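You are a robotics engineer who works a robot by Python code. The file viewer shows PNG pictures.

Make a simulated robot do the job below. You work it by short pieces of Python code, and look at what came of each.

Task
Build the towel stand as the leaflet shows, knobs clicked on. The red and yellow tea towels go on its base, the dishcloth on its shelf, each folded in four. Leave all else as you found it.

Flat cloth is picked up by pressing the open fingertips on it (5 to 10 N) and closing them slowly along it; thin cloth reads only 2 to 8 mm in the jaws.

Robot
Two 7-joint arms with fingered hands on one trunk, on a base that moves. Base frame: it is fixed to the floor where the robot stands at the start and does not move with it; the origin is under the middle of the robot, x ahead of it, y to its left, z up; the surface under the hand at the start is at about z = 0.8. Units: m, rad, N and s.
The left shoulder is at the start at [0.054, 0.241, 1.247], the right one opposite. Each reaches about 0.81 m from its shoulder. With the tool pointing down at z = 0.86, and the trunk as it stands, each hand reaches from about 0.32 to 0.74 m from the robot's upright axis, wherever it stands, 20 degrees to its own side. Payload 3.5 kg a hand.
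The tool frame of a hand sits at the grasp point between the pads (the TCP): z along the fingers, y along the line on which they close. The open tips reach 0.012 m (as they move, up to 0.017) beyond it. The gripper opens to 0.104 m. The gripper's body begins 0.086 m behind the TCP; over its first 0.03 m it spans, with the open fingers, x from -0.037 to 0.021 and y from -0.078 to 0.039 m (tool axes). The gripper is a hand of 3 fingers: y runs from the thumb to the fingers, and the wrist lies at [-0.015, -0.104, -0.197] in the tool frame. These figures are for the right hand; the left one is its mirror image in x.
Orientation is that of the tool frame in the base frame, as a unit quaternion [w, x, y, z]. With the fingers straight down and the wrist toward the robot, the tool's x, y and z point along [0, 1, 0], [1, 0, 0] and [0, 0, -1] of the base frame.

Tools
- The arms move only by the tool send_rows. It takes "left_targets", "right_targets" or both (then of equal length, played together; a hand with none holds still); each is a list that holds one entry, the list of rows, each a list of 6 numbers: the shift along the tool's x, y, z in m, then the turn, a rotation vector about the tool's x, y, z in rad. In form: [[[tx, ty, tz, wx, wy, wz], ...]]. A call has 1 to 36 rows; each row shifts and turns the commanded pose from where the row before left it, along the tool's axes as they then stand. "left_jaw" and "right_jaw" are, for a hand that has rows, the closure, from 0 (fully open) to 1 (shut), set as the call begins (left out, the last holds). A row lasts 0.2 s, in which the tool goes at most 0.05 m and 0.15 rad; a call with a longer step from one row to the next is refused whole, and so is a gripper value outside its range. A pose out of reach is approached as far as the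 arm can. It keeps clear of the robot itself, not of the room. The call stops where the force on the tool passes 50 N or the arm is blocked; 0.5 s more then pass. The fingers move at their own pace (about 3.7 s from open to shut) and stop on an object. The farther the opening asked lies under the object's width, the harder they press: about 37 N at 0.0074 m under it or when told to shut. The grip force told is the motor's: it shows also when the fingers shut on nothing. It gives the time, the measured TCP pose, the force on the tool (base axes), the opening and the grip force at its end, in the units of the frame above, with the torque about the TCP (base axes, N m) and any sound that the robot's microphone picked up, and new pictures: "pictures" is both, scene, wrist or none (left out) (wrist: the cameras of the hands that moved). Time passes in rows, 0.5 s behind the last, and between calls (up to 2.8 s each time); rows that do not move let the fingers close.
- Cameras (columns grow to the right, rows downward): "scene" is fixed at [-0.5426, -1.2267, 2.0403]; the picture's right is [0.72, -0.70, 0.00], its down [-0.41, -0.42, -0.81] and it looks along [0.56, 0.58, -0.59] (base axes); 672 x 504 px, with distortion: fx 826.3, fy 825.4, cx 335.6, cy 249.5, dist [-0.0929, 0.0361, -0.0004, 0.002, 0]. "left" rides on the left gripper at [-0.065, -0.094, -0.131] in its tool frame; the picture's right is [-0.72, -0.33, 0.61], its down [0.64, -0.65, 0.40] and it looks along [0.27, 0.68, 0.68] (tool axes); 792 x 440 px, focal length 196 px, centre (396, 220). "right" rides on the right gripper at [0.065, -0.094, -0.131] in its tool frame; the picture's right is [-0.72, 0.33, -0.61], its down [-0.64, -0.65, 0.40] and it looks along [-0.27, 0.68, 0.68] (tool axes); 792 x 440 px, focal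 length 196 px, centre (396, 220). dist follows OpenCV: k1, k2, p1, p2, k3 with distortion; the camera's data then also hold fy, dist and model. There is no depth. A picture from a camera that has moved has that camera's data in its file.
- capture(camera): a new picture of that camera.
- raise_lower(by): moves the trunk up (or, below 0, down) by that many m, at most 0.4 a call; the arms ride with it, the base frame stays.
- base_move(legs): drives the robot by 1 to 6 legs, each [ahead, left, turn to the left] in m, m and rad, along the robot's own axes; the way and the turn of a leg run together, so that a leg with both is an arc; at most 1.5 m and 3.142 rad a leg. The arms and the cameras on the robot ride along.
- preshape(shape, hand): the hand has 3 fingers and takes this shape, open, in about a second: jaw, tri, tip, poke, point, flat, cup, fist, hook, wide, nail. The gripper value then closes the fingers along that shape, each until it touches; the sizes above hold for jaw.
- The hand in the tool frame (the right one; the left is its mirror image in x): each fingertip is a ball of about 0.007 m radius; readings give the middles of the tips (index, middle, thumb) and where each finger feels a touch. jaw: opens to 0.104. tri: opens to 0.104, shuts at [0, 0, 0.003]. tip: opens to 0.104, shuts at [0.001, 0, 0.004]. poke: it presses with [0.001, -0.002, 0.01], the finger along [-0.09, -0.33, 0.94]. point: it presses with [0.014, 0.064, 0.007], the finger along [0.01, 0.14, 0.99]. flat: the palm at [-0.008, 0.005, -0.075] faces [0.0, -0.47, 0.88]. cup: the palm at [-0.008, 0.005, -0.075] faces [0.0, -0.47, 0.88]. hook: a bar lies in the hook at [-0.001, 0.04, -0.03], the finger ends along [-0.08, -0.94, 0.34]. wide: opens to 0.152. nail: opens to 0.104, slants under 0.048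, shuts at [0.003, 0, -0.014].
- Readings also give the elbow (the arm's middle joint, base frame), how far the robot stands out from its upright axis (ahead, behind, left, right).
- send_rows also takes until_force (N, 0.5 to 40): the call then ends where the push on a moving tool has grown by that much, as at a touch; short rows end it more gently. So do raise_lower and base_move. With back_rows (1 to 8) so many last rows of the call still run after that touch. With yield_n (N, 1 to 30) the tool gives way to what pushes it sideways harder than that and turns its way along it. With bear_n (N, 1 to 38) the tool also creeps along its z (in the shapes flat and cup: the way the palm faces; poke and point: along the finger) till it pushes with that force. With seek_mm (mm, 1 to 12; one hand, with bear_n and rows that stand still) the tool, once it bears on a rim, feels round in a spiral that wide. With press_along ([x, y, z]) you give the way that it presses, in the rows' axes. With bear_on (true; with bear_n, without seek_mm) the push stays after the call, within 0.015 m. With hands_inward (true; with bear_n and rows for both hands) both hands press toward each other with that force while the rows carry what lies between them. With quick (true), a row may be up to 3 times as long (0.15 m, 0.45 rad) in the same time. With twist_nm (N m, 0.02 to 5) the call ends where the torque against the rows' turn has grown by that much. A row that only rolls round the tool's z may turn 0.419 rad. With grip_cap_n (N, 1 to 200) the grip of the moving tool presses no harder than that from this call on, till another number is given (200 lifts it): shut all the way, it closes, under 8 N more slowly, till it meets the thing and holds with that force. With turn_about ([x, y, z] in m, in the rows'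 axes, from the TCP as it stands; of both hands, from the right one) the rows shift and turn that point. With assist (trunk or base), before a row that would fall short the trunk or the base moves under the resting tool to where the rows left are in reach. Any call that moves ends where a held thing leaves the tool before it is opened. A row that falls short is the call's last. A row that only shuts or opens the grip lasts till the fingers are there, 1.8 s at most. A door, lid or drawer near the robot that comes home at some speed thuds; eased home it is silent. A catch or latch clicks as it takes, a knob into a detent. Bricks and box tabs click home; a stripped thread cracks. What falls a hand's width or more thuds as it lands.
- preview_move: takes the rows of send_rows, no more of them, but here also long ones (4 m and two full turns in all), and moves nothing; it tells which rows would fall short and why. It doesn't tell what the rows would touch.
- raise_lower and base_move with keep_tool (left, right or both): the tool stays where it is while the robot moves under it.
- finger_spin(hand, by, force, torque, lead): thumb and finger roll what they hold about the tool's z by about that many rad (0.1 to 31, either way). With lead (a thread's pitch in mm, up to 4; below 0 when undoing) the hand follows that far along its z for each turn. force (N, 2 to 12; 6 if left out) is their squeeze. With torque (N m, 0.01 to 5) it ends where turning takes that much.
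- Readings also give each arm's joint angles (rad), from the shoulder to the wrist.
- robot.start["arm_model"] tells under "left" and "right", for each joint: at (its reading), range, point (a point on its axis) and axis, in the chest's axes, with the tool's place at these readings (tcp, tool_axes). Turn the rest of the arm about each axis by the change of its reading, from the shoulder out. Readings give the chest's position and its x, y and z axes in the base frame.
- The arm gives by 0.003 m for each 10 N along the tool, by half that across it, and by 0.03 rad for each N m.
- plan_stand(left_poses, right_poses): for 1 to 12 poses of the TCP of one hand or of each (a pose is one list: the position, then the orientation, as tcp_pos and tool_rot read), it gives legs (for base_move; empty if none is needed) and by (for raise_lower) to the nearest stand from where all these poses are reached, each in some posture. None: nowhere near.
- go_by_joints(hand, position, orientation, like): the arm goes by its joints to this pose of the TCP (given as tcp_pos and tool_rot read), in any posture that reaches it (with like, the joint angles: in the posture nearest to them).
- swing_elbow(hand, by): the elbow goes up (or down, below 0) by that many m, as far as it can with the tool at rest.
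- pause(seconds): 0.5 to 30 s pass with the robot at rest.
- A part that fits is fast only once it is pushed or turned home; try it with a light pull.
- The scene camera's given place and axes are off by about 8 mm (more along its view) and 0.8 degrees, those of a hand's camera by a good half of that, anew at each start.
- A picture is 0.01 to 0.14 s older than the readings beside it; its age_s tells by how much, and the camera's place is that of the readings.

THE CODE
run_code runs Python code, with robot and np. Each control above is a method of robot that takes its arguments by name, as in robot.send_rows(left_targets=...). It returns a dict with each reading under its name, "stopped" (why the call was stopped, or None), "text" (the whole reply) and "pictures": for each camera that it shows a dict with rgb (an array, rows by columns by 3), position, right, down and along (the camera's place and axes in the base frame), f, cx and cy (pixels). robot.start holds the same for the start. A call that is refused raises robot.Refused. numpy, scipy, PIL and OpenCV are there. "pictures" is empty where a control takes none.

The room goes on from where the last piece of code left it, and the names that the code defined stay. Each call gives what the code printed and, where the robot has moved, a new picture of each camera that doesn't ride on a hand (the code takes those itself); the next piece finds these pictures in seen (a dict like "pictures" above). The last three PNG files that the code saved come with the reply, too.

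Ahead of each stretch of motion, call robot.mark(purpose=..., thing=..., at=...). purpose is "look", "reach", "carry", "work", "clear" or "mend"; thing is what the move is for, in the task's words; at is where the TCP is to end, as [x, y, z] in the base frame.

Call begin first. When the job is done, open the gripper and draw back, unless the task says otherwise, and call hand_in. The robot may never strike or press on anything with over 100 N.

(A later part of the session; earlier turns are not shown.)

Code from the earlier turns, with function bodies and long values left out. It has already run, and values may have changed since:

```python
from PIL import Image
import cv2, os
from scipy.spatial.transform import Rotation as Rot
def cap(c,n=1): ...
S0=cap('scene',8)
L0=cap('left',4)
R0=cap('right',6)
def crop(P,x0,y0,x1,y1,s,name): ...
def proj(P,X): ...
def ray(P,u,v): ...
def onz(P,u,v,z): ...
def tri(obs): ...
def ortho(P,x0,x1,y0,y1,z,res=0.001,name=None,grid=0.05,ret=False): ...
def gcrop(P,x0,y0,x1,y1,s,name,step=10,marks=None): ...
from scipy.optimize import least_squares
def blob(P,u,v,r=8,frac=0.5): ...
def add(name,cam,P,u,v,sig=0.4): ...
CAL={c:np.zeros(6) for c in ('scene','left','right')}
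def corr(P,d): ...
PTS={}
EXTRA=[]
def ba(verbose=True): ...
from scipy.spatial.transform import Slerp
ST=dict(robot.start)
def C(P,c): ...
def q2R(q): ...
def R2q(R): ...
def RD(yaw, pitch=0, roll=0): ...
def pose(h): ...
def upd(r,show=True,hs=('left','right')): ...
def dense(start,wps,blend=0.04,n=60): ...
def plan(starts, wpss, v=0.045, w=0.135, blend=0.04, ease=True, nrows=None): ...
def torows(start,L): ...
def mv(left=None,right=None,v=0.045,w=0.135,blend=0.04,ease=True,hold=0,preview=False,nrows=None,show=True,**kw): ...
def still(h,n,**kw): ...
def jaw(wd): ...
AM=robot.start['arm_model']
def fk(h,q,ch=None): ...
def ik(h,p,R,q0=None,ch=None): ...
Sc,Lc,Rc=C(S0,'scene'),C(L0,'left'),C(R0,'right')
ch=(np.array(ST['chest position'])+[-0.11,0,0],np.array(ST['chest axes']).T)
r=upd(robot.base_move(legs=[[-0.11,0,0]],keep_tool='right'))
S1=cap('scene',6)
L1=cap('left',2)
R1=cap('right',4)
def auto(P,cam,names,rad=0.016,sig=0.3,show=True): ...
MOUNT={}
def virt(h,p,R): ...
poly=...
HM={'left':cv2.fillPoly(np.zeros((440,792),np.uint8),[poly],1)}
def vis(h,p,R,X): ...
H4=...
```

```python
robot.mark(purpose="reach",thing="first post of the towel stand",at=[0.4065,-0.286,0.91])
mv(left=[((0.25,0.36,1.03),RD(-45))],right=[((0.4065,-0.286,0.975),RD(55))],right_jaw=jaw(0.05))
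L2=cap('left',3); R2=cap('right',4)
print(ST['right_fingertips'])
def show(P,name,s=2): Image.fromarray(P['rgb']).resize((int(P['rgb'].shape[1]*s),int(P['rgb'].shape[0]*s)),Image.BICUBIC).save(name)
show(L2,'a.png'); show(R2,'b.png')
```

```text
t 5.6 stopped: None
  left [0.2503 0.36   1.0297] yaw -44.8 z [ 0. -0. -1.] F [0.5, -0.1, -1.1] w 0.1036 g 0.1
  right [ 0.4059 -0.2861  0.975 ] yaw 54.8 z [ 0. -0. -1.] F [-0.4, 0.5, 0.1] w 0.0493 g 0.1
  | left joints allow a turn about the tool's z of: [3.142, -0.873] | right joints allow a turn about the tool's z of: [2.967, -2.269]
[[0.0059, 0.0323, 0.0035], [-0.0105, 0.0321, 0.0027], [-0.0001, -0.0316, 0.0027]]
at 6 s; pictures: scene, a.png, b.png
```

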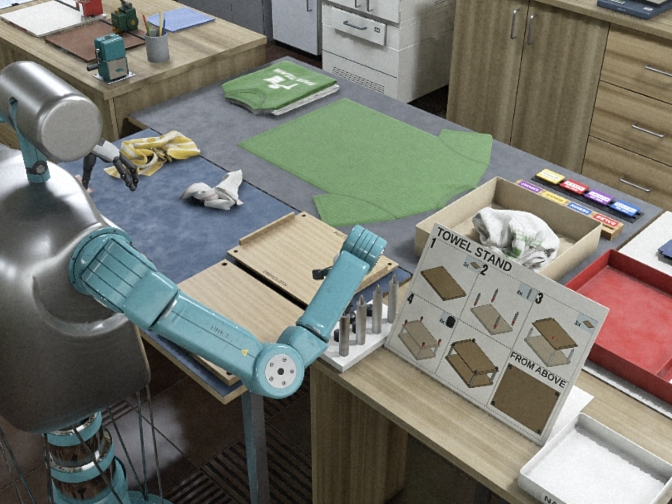

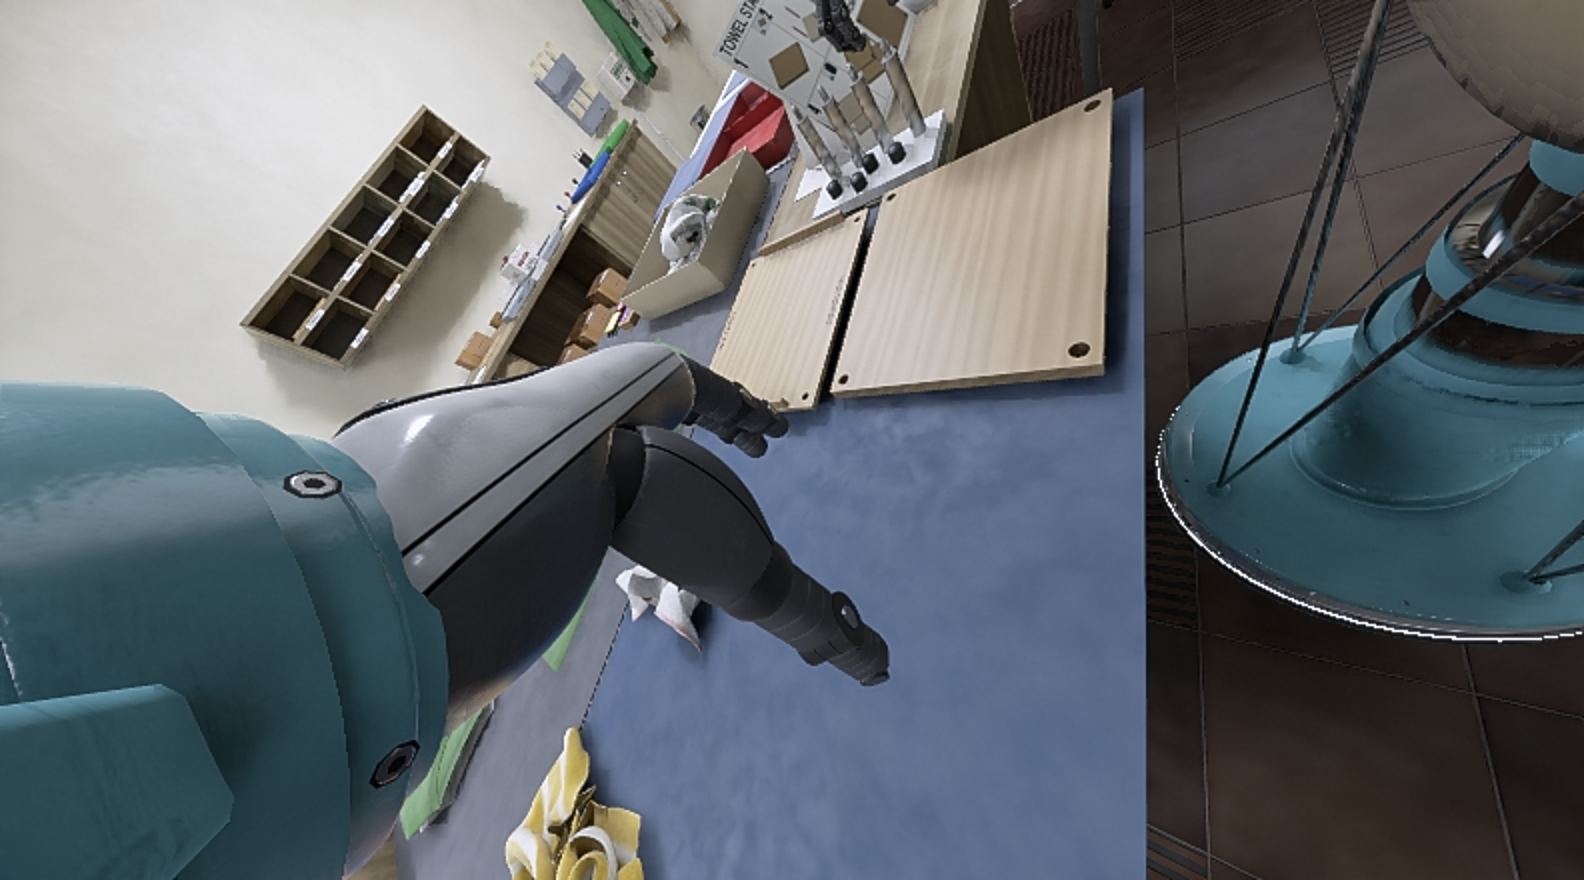

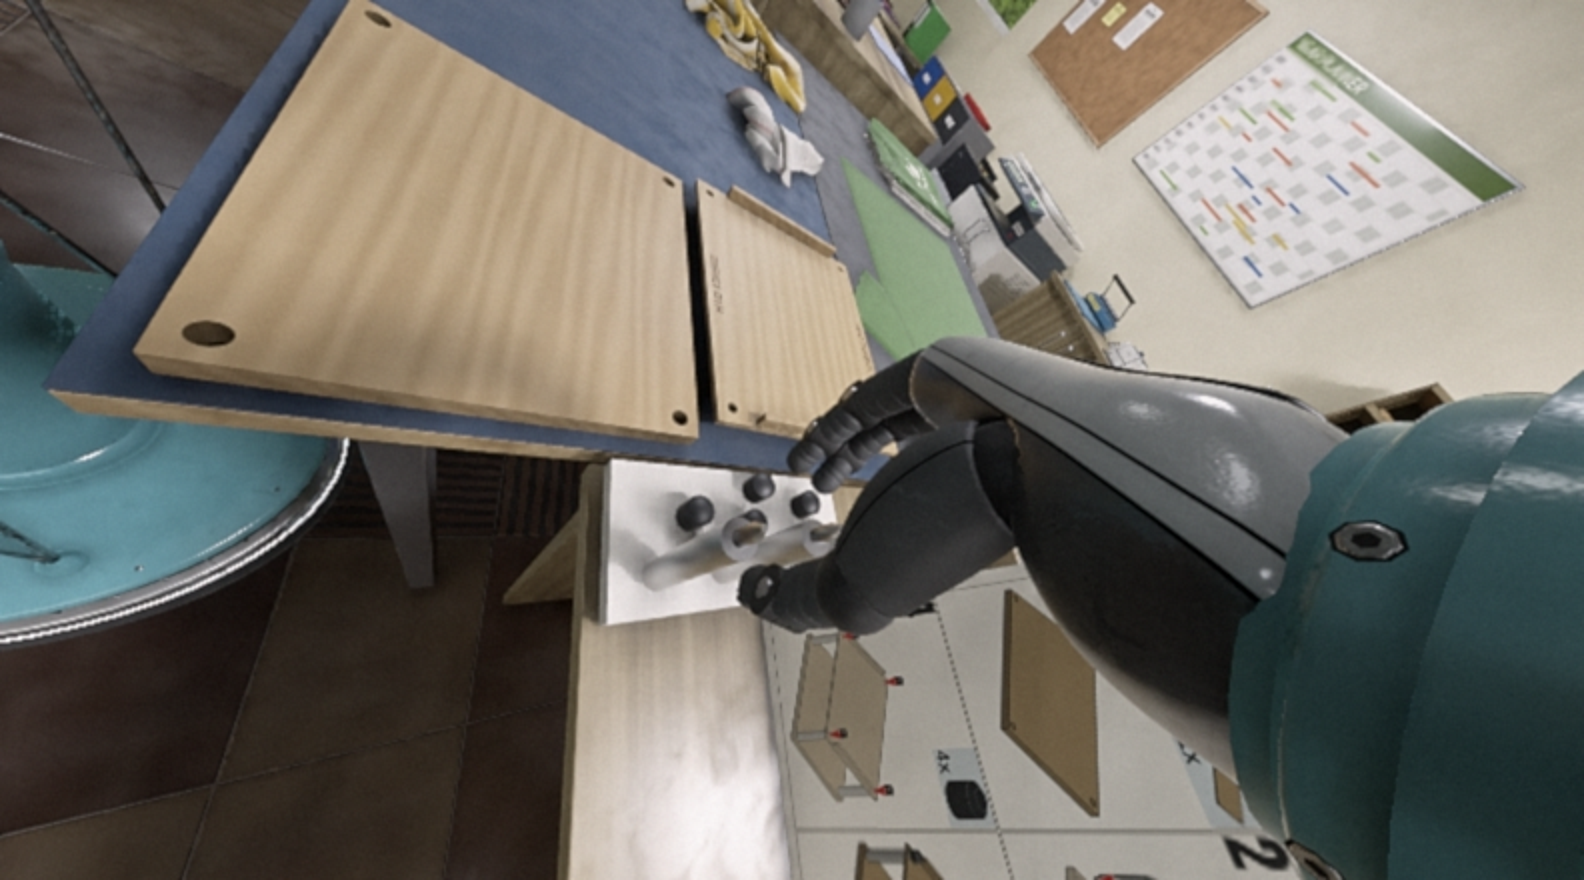

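```python
for n,(u,v),r in [('bNR',(546,52.6),8),('bNL',(539.3,174.6),9)]:
    b=blob(L2,u,v,r); print(n,np.round(b,2)); add(n,'left',L2,*b,0.3)
for n,(u,v),r in [('bNR',(104,166.3),18),('bNL',(188.6,8.8),8)]:
    b=blob(R2,u,v,r); print(n,np.round(b,2)); add(n,'right',R2,*b,0.4)
auto(L2,'left',['sNR','sFR','sNL','bFR','bFL'],rad=0.014)
auto(R2,'right',['sNR','sNL','bFR','bFL'],rad=0.014)
EXTRA.append(lambda p:[(p[a][2]-p['bFR'][2])/0.0003 for a in ('bNL','bNR')])
ba()
Q=C(R2,'right')
gcrop(R2,310,215,440,320,10,'a.png',marks=proj(Q,[PTS[n] for n in ('p1t','p1s','p2t','p2s')]+[pose('right')[0]+pose('right')[1]@np.array(t) for t in ST['right_fingertips']])[0]);
gcrop(L2,380,0,500,120,10,'b.png',marks=proj(C(L2,'left'),[PTS[n] for n in ('p1t','p1s','p2t','p2s','p3t','p4t')])[0]);
```

```text
bNR [545.68  52.35]
bNL [539.09 174.57]
bNR [103.79 166.62]
bNL [188.75   9.11]
sNR [-0.01 -0.97]; sFR [-0.12 -0.87]; sNL [ 0.27 -0.48]; bFR [ 0.09 -1.08]; bFL [ 0.49 -0.55]; 
sNR [ 0.57 -0.29]; sNL [ 0.59 -0.25]; bFR [ 0.66 -0.29]; bFL [ 0.58 -0.19]; 
scene [ 0.0003 -0.0019  0.0043  0.0182  0.0033 -0.0041] [0.0041 0.0041 0.004  0.0019 0.002  0.0018]
left [-0.0029 -0.0004 -0.0008 -0.0075  0.0061 -0.001 ] [0.0021 0.0015 0.0021 0.0015 0.0022 0.0013]
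right [-0.0015 -0.0001  0.0027 -0.0013 -0.0019 -0.0048] [0.0019 0.0013 0.002  0.0017 0.0024 0.0013]
bFL [0.4211 0.1537 0.8238] sd [0.4 0.5 2.9] res [0.1 0.  0.1 0.1 0.1 0.1]
bFR [ 0.4267 -0.1577  0.8237] sd [0.4 0.4 2.9] res [0.1 0.1 0.1 0.1 0.  0.2 0. ]
bNL [0.1839 0.1489 0.8236] sd [0.5 0.7 2.9] res [0.2 0.3]
bNR [ 0.1897 -0.1627  0.8237] sd [0.5 0.6 2.9] res [0.1 0.1]
bcFR [ 0.4429 -0.1732  0.8237] sd [0.6 0.6 2.9] res [0.2 0.1 0.1]
hFL [ 0.5934 -0.1978  0.8227] sd [1.  0.9 3.3] res [0. 0.]
hNL [ 0.3733 -0.2023  0.8226] sd [1.  0.8 3.5] res [0.1 0.2]
hNR [ 0.3758 -0.3116  0.8237] sd [0.9 0.9 3.2] res [0. 0.]
p1s [ 0.4063 -0.2845  0.9332] sd [1.1 0.8 3.1] res [0.1 0.3]
p1t [ 0.4066 -0.2848  0.9547] sd [0.9 0.8 2.9] res [0.1 0.2]
p2s [ 0.4583 -0.2839  0.9338] sd [1.3 0.8 3.1] res [0.  0.1]
p2t [ 0.4586 -0.2836  0.9547] sd [1.  0.8 2.9] res [0.2 0.3]
p3t [ 0.5102 -0.2828  0.9547] sd [1.2 0.8 2.9] res [0.1 0.2]
p4s [ 0.5623 -0.2806  0.934 ] sd [0.8 1.  3. ] res [0.3 0.5]
p4t [ 0.5627 -0.2817  0.9546] sd [0.7 0.7 2.9] res [0.3 0.2 0.3]
sFL [0.7124 0.1788 0.8258] sd [0.8 0.6 2.9] res [0.1 0.1 0.  0.1 0.1 0. ]
sFR [ 0.7169 -0.1327  0.8258] sd [0.7 0.4 2.9] res [0.1 0.1 0.1 0.2 0.1 0.1 0. ]
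sNL [0.4743 0.1748 0.8259] sd [0.5 0.5 2.9] res [0.  0.1 0.1 0.1 0.  0.1]
sNR [ 0.479  -0.1365  0.8258] sd [0.4 0.4 2.9] res [0.  0.  0.  0.1 0.1 0.  0.2 0.1]
scNR [ 0.4638 -0.1532  0.8257] sd [0.6 0.6 2.9] res [0.4 0.3 0.6]
at 6 s; pictures: a.png, b.png
```

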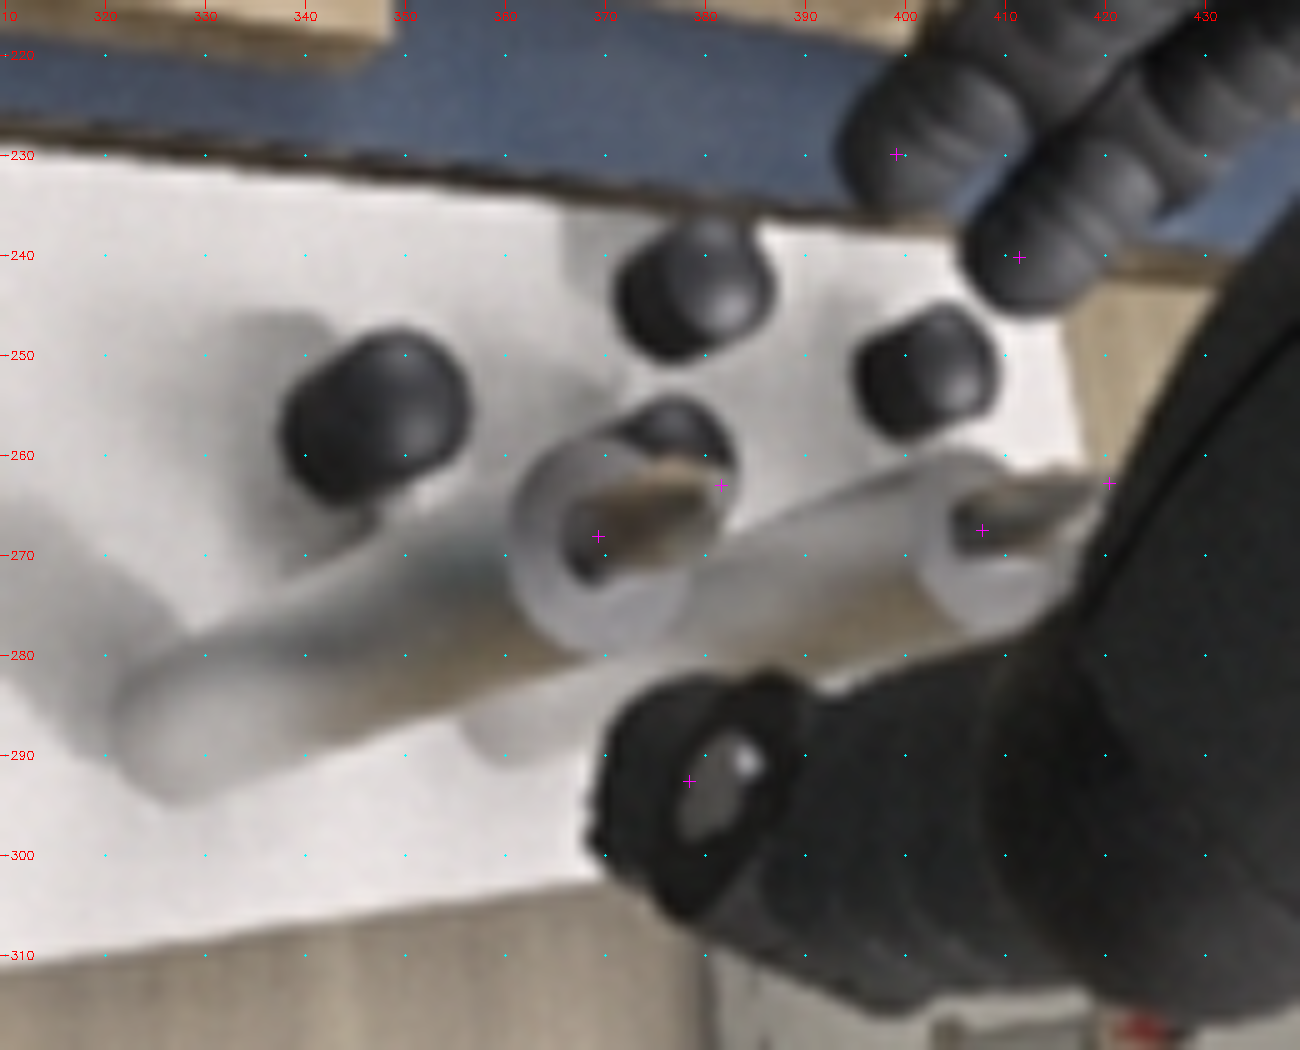

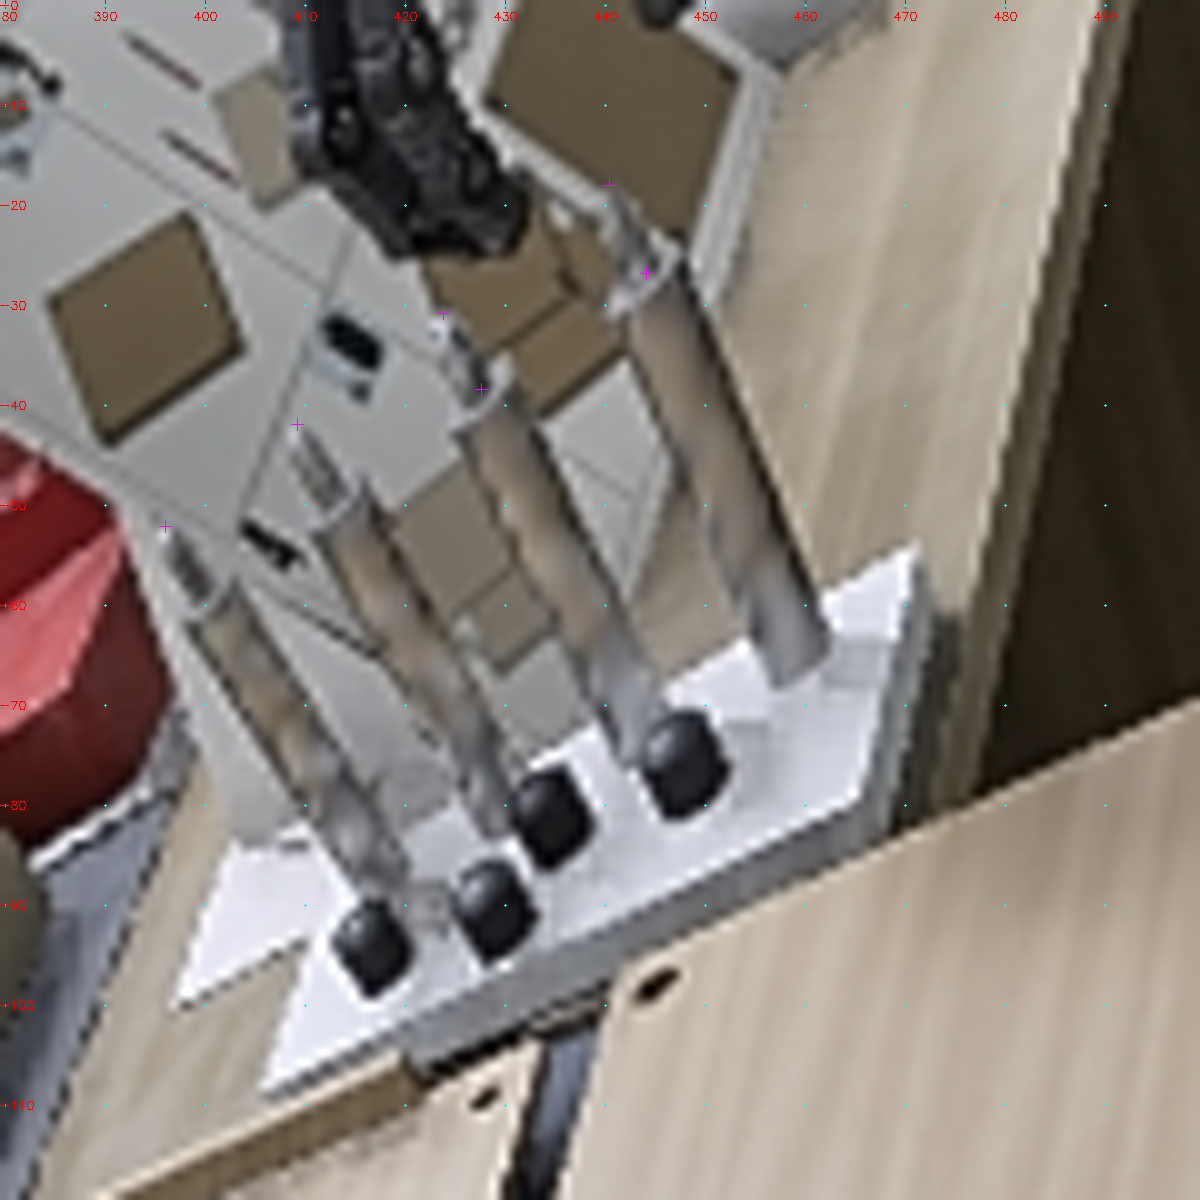

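```python
def at_tool(X,R,off): return np.array(X,float)-R@np.array(off,float)
R=RD(55); g=at_tool([0.4065,-0.2846,0.908],R,[-0.0012,0,0])
mv(right=[(g,R)],v=0.025)
r=still('right',2,right_jaw=1.0)
print(r['text'])
R3=cap('right',3); gcrop(R3,290,190,450,320,8,'a.png');
```

```text
t 7.1 stopped: None
  right [ 0.4056 -0.284   0.9081] yaw 55.4 z [-0. -0. -1.] F [-0.2, 0.0, 1.0] w 0.0493 g 0.1
  | right joints allow a turn about the tool's z of: [4.014, -1.571]
t 9.6 stopped: None
  right [ 0.4062 -0.284   0.9082] yaw 55.3 z [ 0. -0. -1.] F [0.0, 0.4, 1.5] w 0.0117 g 25.9
  | left_mean force: [0.37, 0.12, -0.9] | right_mean force: [-0.36, 0.33, 1.25] | right_touch: [-, [-0.0106, 0.015, 0.0042], [0.0002, -0.005, 0.001]] | right joints allow a turn about the tool's z of: [4.014, -1.571]
time: 9.6
left_tcp_pos: [0.2503, 0.3601, 1.0297]
left_tool_rot: [0.0, 0.923, 0.385, -0.001]
left_wrist_force: [0.5, 0.3, -1.0]
left_mean force: [0.37, 0.12, -0.9]
left_ft_torque: [-0.11, 0.02, -0.05]
left_width: 0.1036
left_grip_force: 0.1
left_shape: jaw
left_fingertips: [[-0.0058, 0.0583, 0.0029], [0.011, 0.0591, 0.0043], [-0.0003, -0.0587, 0.0024]]
left_joint angles: [1.141, 1.742, -1.178, 2.189, 1.829, -0.815, -0.436]
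left_elbow: [-0.072, 0.542, 1.269]
right_tcp_pos: [0.4062, -0.284, 0.9082]
right_tool_rot: [0.001, 0.298, 0.955, 0.0]
right_wrist_force: [0.0, 0.4, 1.5]
right_mean force: [-0.36, 0.33, 1.25]
right_ft_torque: [-0.1, -0.18, -0.06]
right_width: 0.0117
right_grip_force: 25.9
right_shape: jaw
right_fingertips: [[0.0082, -0.002, -0.0009], [-0.011, 0.0177, 0.0056], [0.0006, -0.0086, 0.0015]]
right_touch: [-, [-0.0106, 0.015, 0.0042], [0.0002, -0.005, 0.001]]
right_joint angles: [0.585, 0.581, -0.199, 1.527, 1.103, -1.445, -0.766]
right_elbow: [0.089, -0.401, 1.035]
right joints allow a turn about the tool's z of: [4.014, -1.571]
trunk travel left (down, up): [-0.343, 0.411]
robot x, y, heading: [-0.1134, 0.0022, 0.0]
stands out: [0.57, 0.24, 0.61, 0.47]
chest position: [-0.0755, 0.0, 1.249]
chest axes: [[0.9954, 0.0, -0.0956], [0.0, 1.0, 0.0], [0.0956, 0.0, 0.9954]]
at 10 s; pictures: scene, a.png
```

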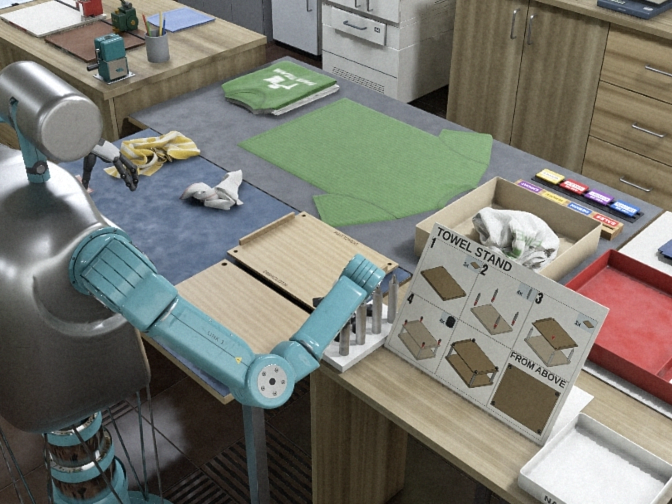

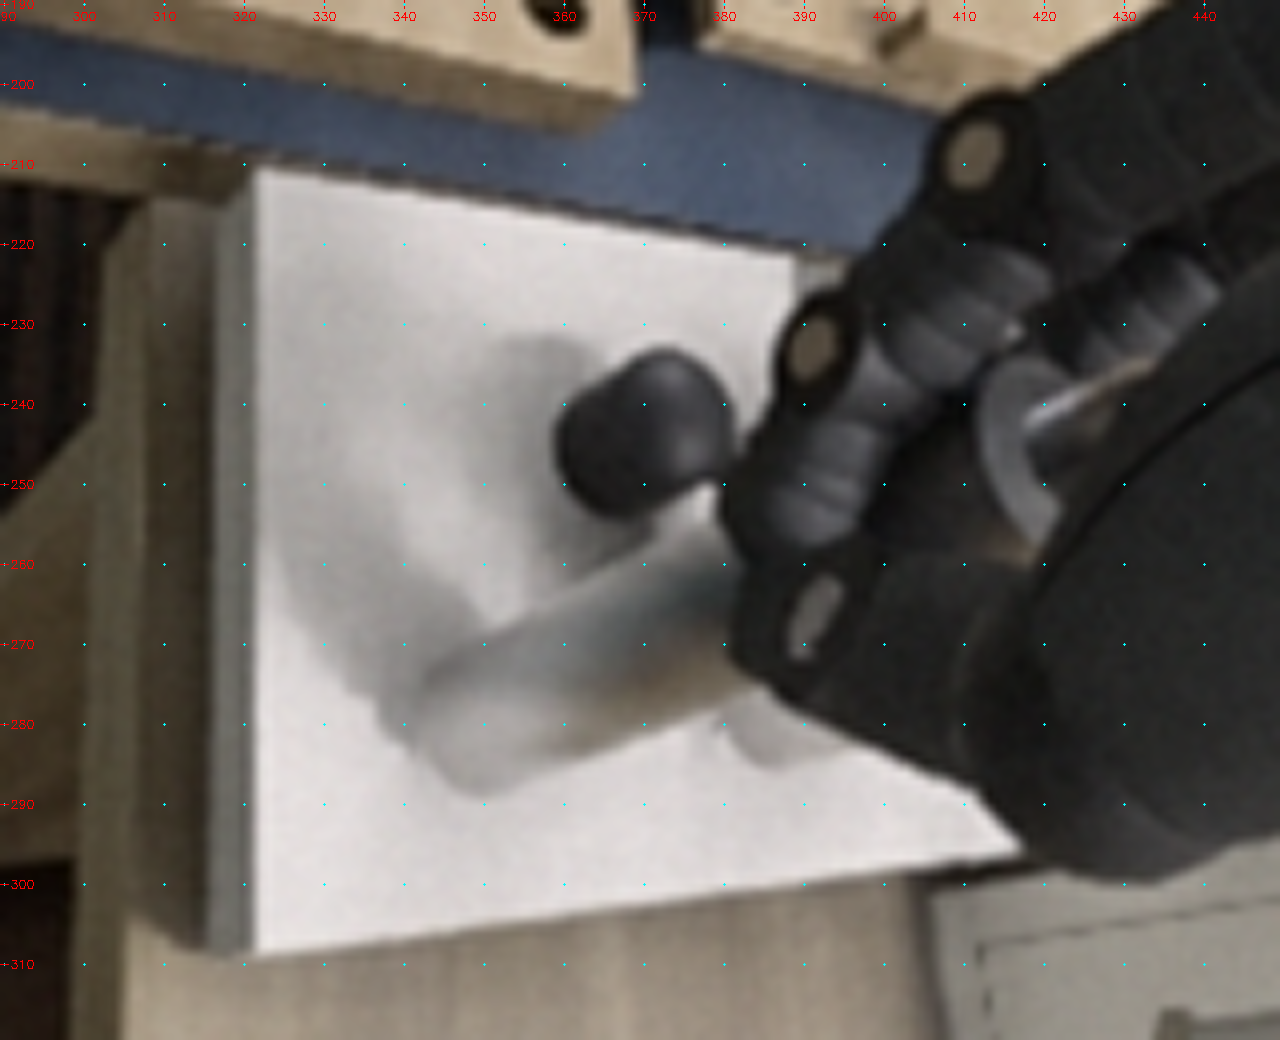

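```python
def circ(c,r,n=16,R=np.eye(3)): a=np.linspace(0,2*np.pi,n,endpoint=False); return np.array(c)+r*(np.outer(np.cos(a),R[:,0])+np.outer(np.sin(a),R[:,1]))
def dots(im,P,X,x0,y0,s,col=(255,0,255)):
    for u,v in proj(P,X)[0]: cv2.circle(im,(int((u-x0+.5)*s),int((v-y0+.5)*s)),2,col,-1)
def zoom(P,cam,X,name=None,half=40,s=8,marks=None,step=10):
    Q=C(P,cam); u,v=proj(Q,X)[0][0]; H,W=P['rgb'].shape[:2]
    x0=int(np.clip(u-half,0,W-2*half)); y0=int(np.clip(v-half,0,H-2*half))
    im=gcrop(P,x0,y0,x0+2*half,y0+2*half,s,None,step)
    if marks is not None: dots(im,Q,marks,x0,y0,s)
    if name: Image.fromarray(im).save(name)
    return im
def hcat(ims,name):
    H=max(i.shape[0] for i in ims); Image.fromarray(np.hstack([np.pad(i,((0,H-i.shape[0]),(0,4),(0,0))) for i in ims])).save(name)
L3=cap('left',3); S3=cap('scene',5)
c=np.array([0.4065,-0.2846,0])
mk=np.vstack([circ(c+[0,0,0.8235],0.011),circ(c+[0,0,0.9335],0.011),[c+[0,0,0.955]]])
hcat([zoom(R3,'right',c+[0,0,0.89],half=60,s=6,marks=mk),zoom(R2,'right',c+[0,0,0.89],half=60,s=6,marks=mk)],'a.png')
hcat([zoom(L3,'left',c+[0,0,0.89],half=45,s=8,marks=mk),zoom(S3,'scene',c+[0,0,0.89],half=45,s=8,marks=mk)],'b.png')
```

```text
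at 10 s; pictures: a.png, b.png
```

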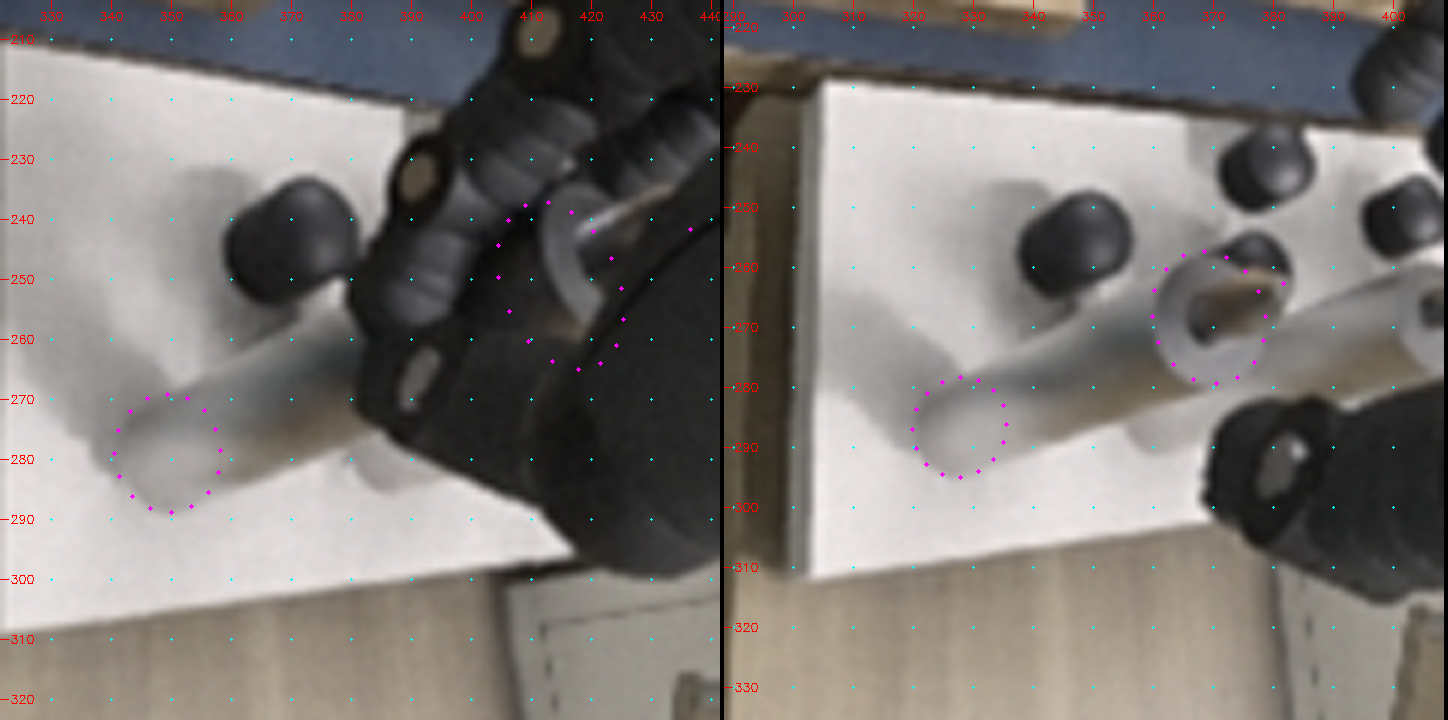

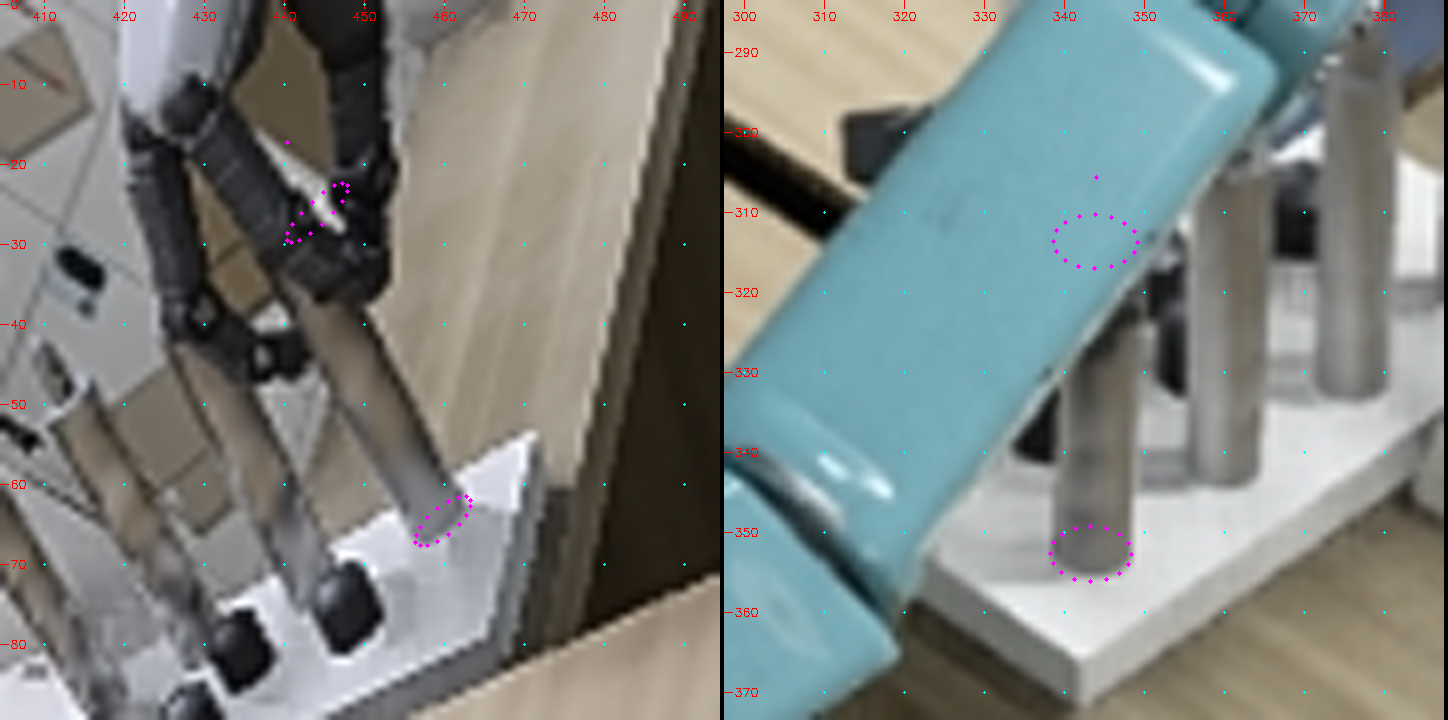

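```python
robot.mark(purpose="mend",thing="first post of the towel stand",at=[0.4065,-0.2846,0.908])
r=still('right',1,right_jaw=jaw(0.05))
r=upd(robot.preshape(shape='tri',hand='right'),hs=('right',))
print(ST['right_fingertips'])
R4=cap('right',3); zoom(R4,'right',c+[0,0,0.90],'a.png',half=70,s=6,marks=mk);
```

```text
t 11.1 stopped: None
  right [ 0.4055 -0.284   0.9081] yaw 55.3 z [-0.    0.01 -1.  ] F [-0.3, 0.6, 0.2] w 0.0497 g 0.0
  | left_mean force: [0.38, 0.11, -0.91] | right_mean force: [-0.21, 0.59, 0.93] | right joints allow a turn about the tool's z of: [4.014, -1.571] | heard: thud
t 12.2 stopped: None
  right [ 0.4055 -0.284   0.9081] yaw 55.3 z [-0.    0.01 -1.  ] F [0.0, 0.5, 0.3] w 0.1034 g 0.0
  | heard: thud
[[0.0092, 0.0573, 0.0025], [-0.0088, 0.0582, 0.0045], [0.0002, -0.0586, 0.0019]]
at 14 s; pictures: scene, a.png
```

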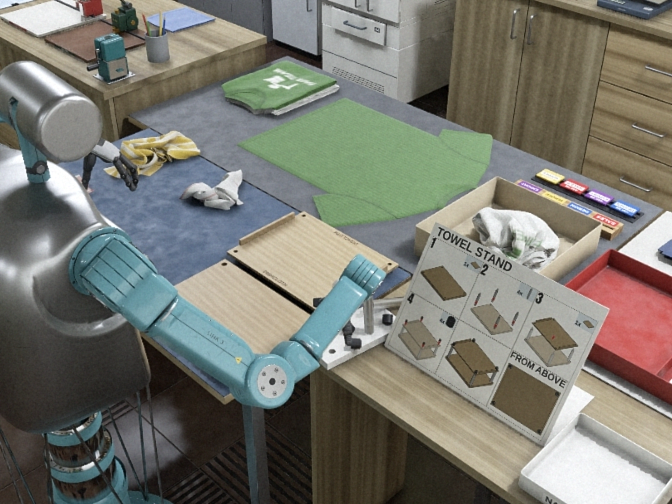

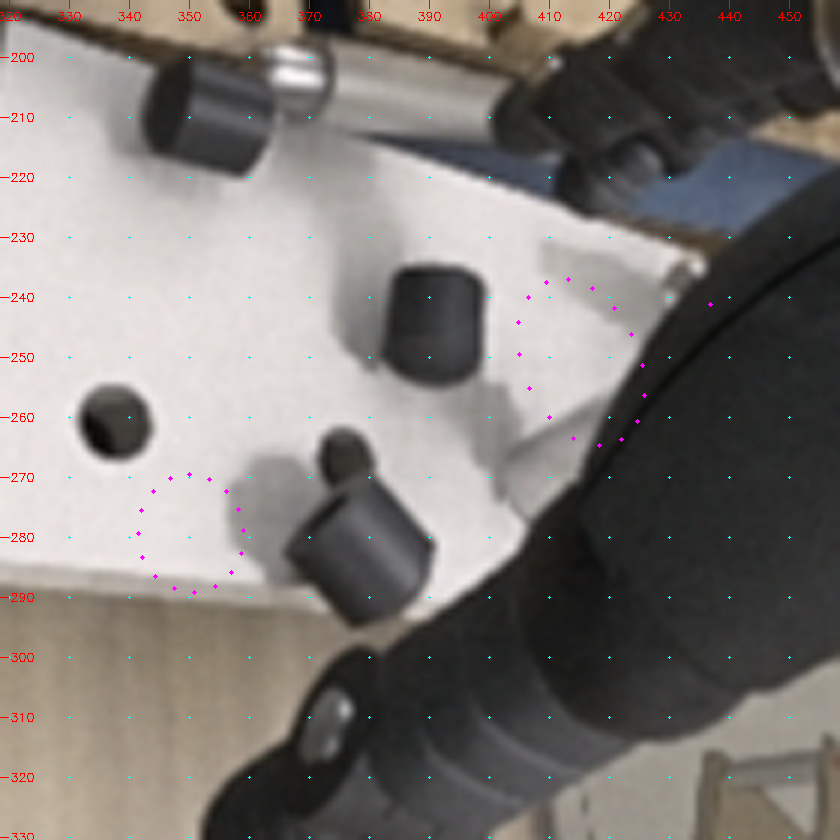

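```python
L4=cap('left',3); S4=cap('scene',6); R4=cap('right',4)
show(R4,'a.png'); show(L4,'b.png')
gcrop(S4,270,230,450,400,7,'c.png');
```

```text
at 15 s; pictures: a.png, b.png, c.png
```

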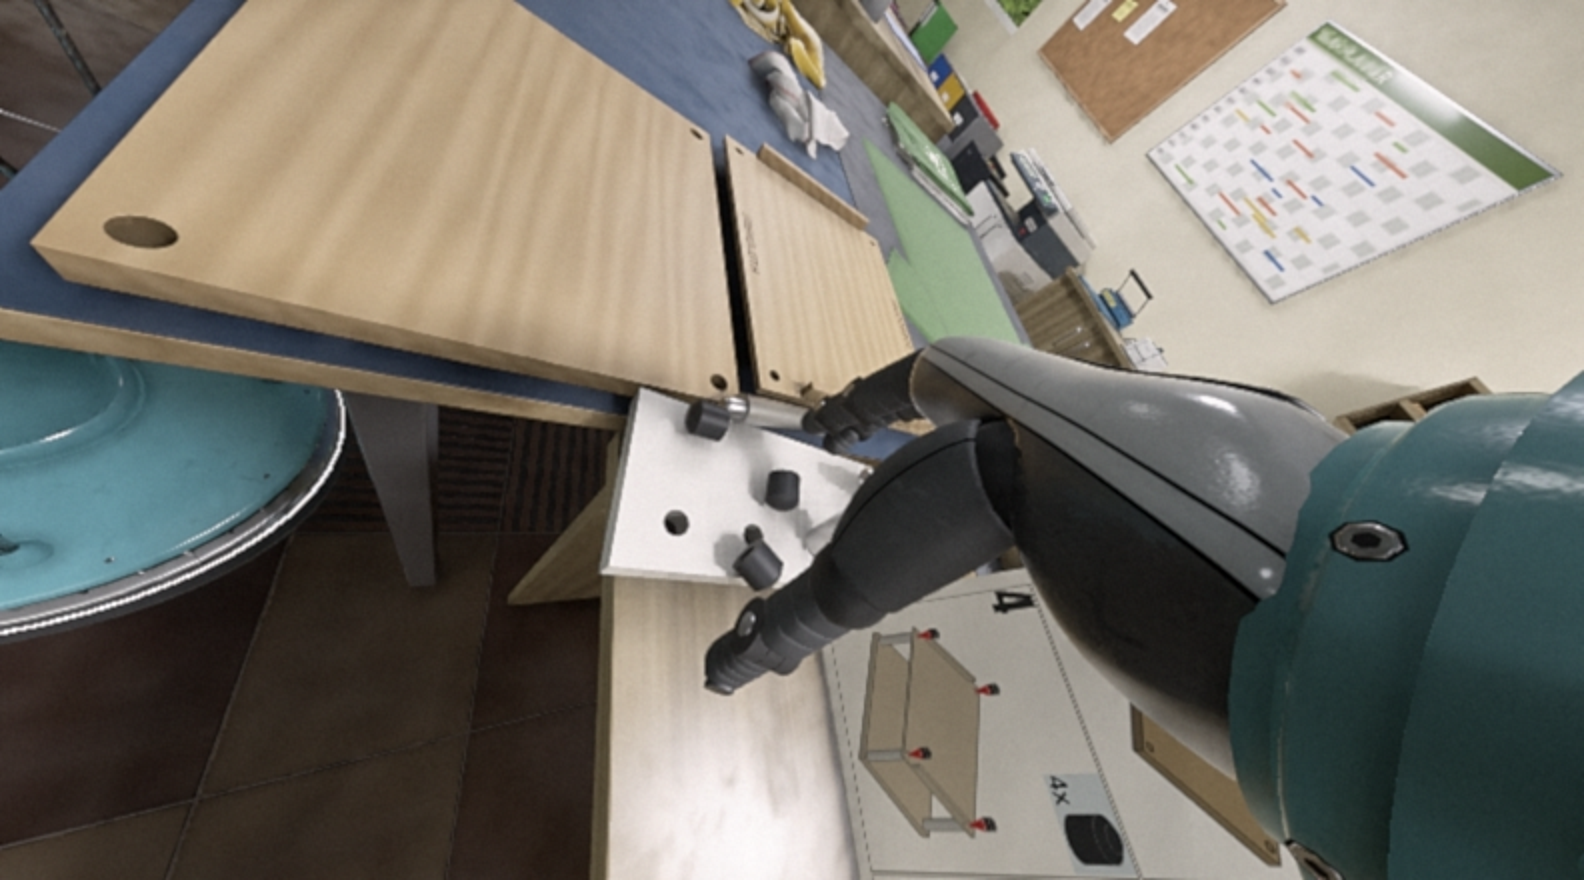

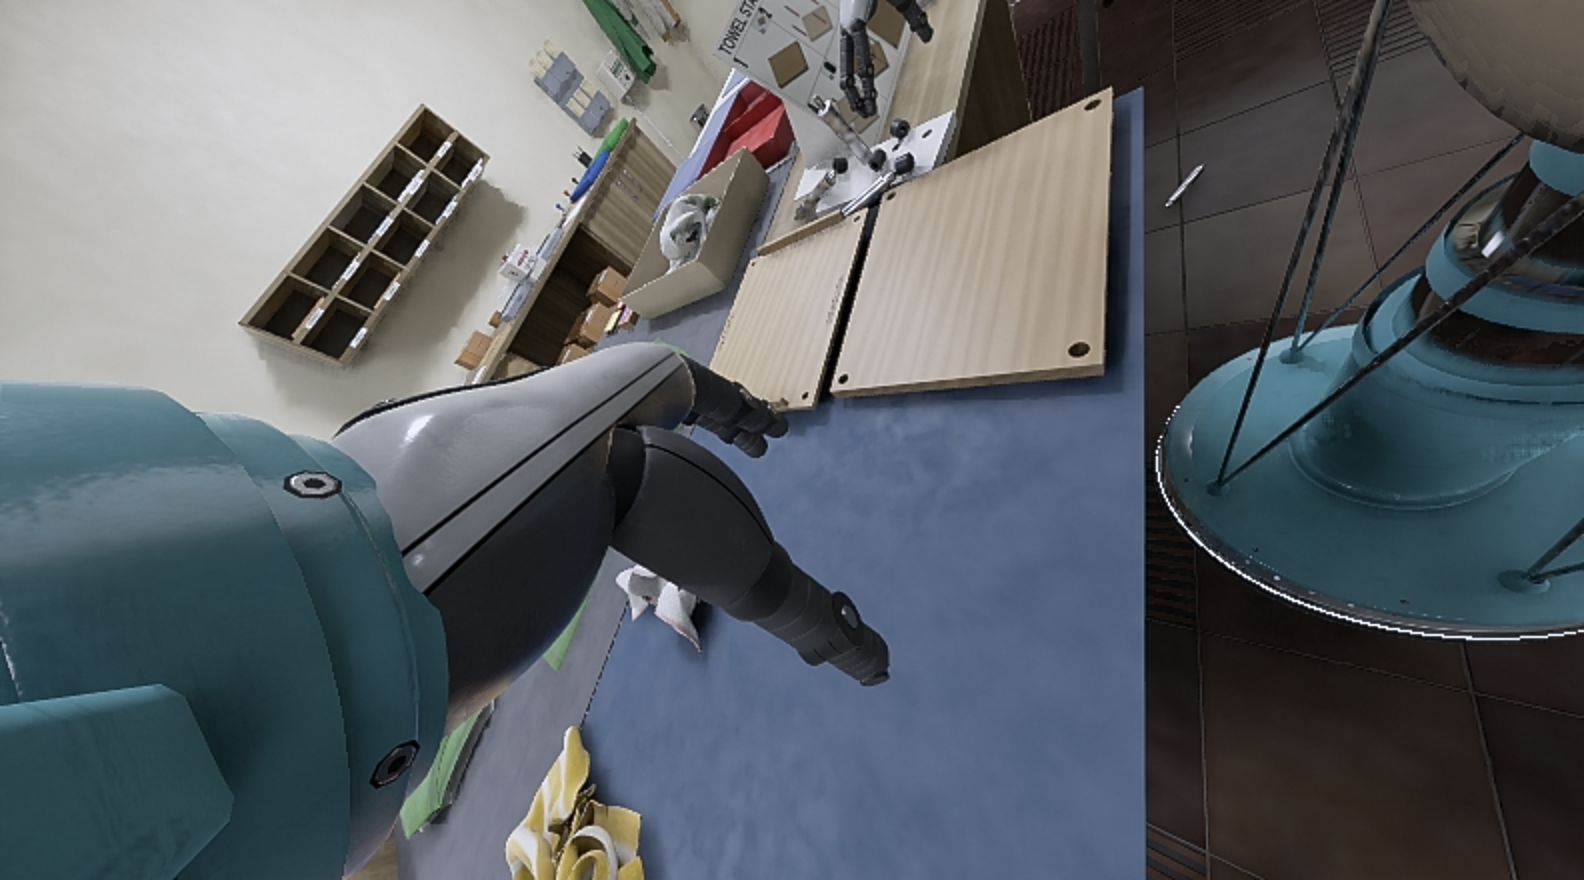

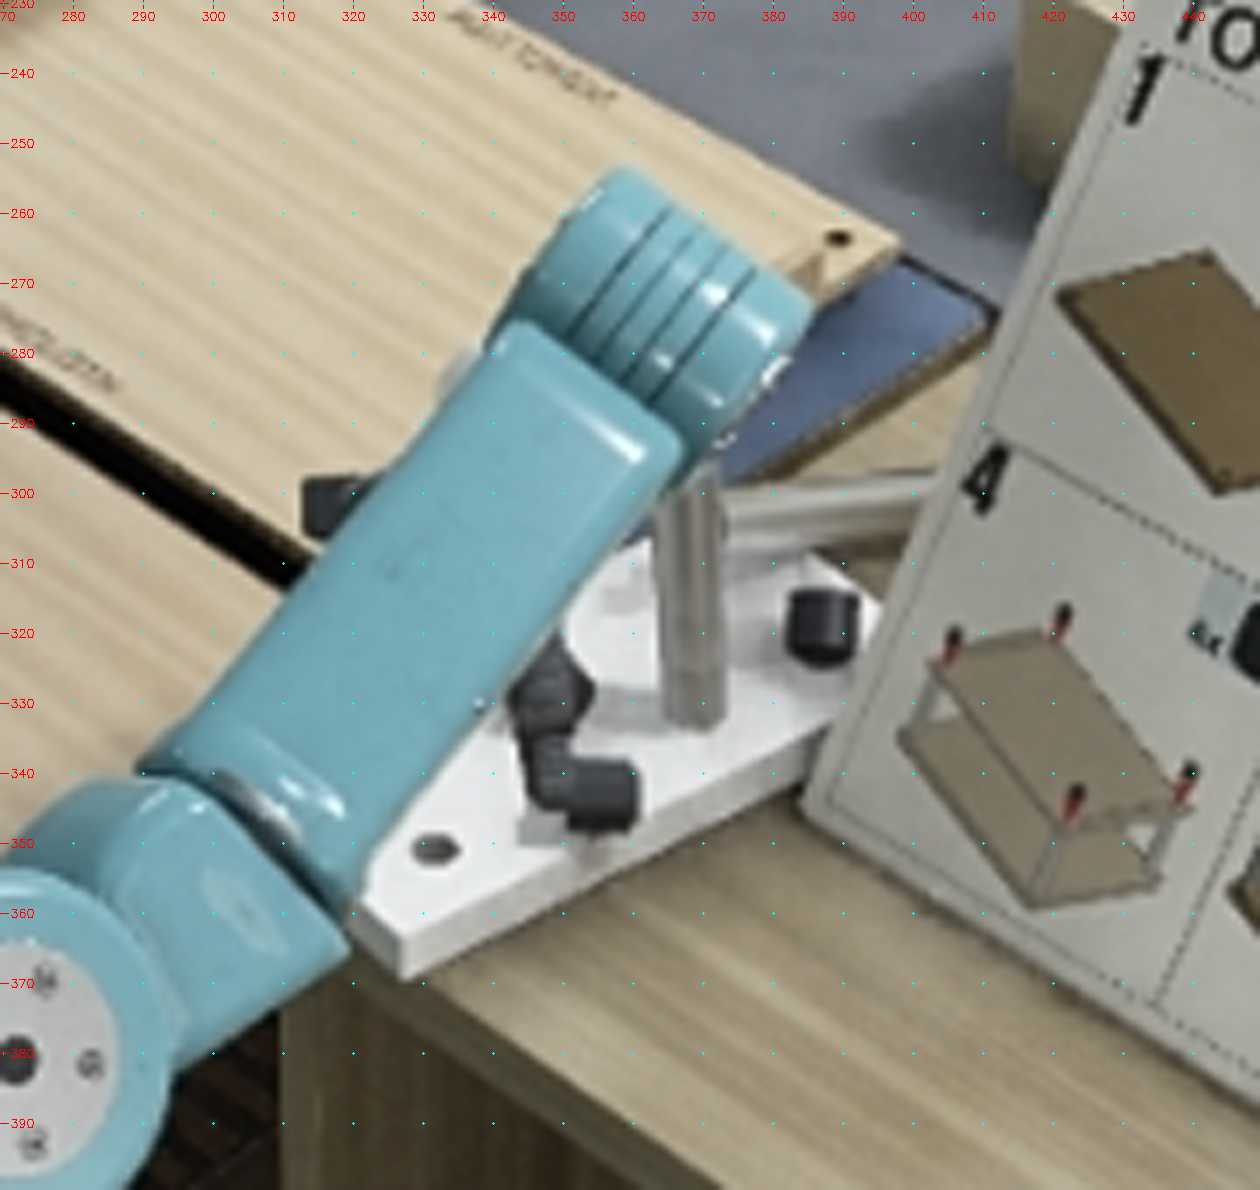

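```python
Q=C(L4,'left')
a=gcrop(L4,570,70,620,120,12,None); b=gcrop(L4,385,35,485,125,9,None); hcat([a,b],'a.png')
print(onz(Q,583,103,0.011),onz(Q,601.5,83,0.011))
fp=(onz(Q,583,103,0.011)+onz(Q,601.5,83,0.011))/2
print(proj(C(S4,'scene'),fp))
for z in (0.012,0.05,0.1,0.2):
  for pit in (0,30):
    try:
        r=robot.plan_stand(right_poses=[[float(fp[0]),float(fp[1]),z]+R2q(RD(-60,pit))]); print(z,pit,r['text'])
    except Exception as e: print(z,pit,e)
ortho(Q,-0.6,0.6,-1.4,0.4,0.0,0.0015,'b.png',0.1);
```

```text
[ 0.10919235 -0.85575637  0.011     ] [ 0.0342567  -0.96861919  0.011     ]
(array([[434.30014978, 845.56641027]]), array([1.70126307]))
0.012 0 legs: None
by: None
0.012 30 legs: None
by: None
0.05 0 legs: None
by: None
0.05 30 legs: None
by: None
0.1 0 legs: None
by: None
0.1 30 legs: None
by: None
0.2 0 legs: [[-0.075, -0.525, 0.0]]
by: -0.3
0.2 30 legs: None
by: None
at 15 s; pictures: scene, a.png, b.png
```

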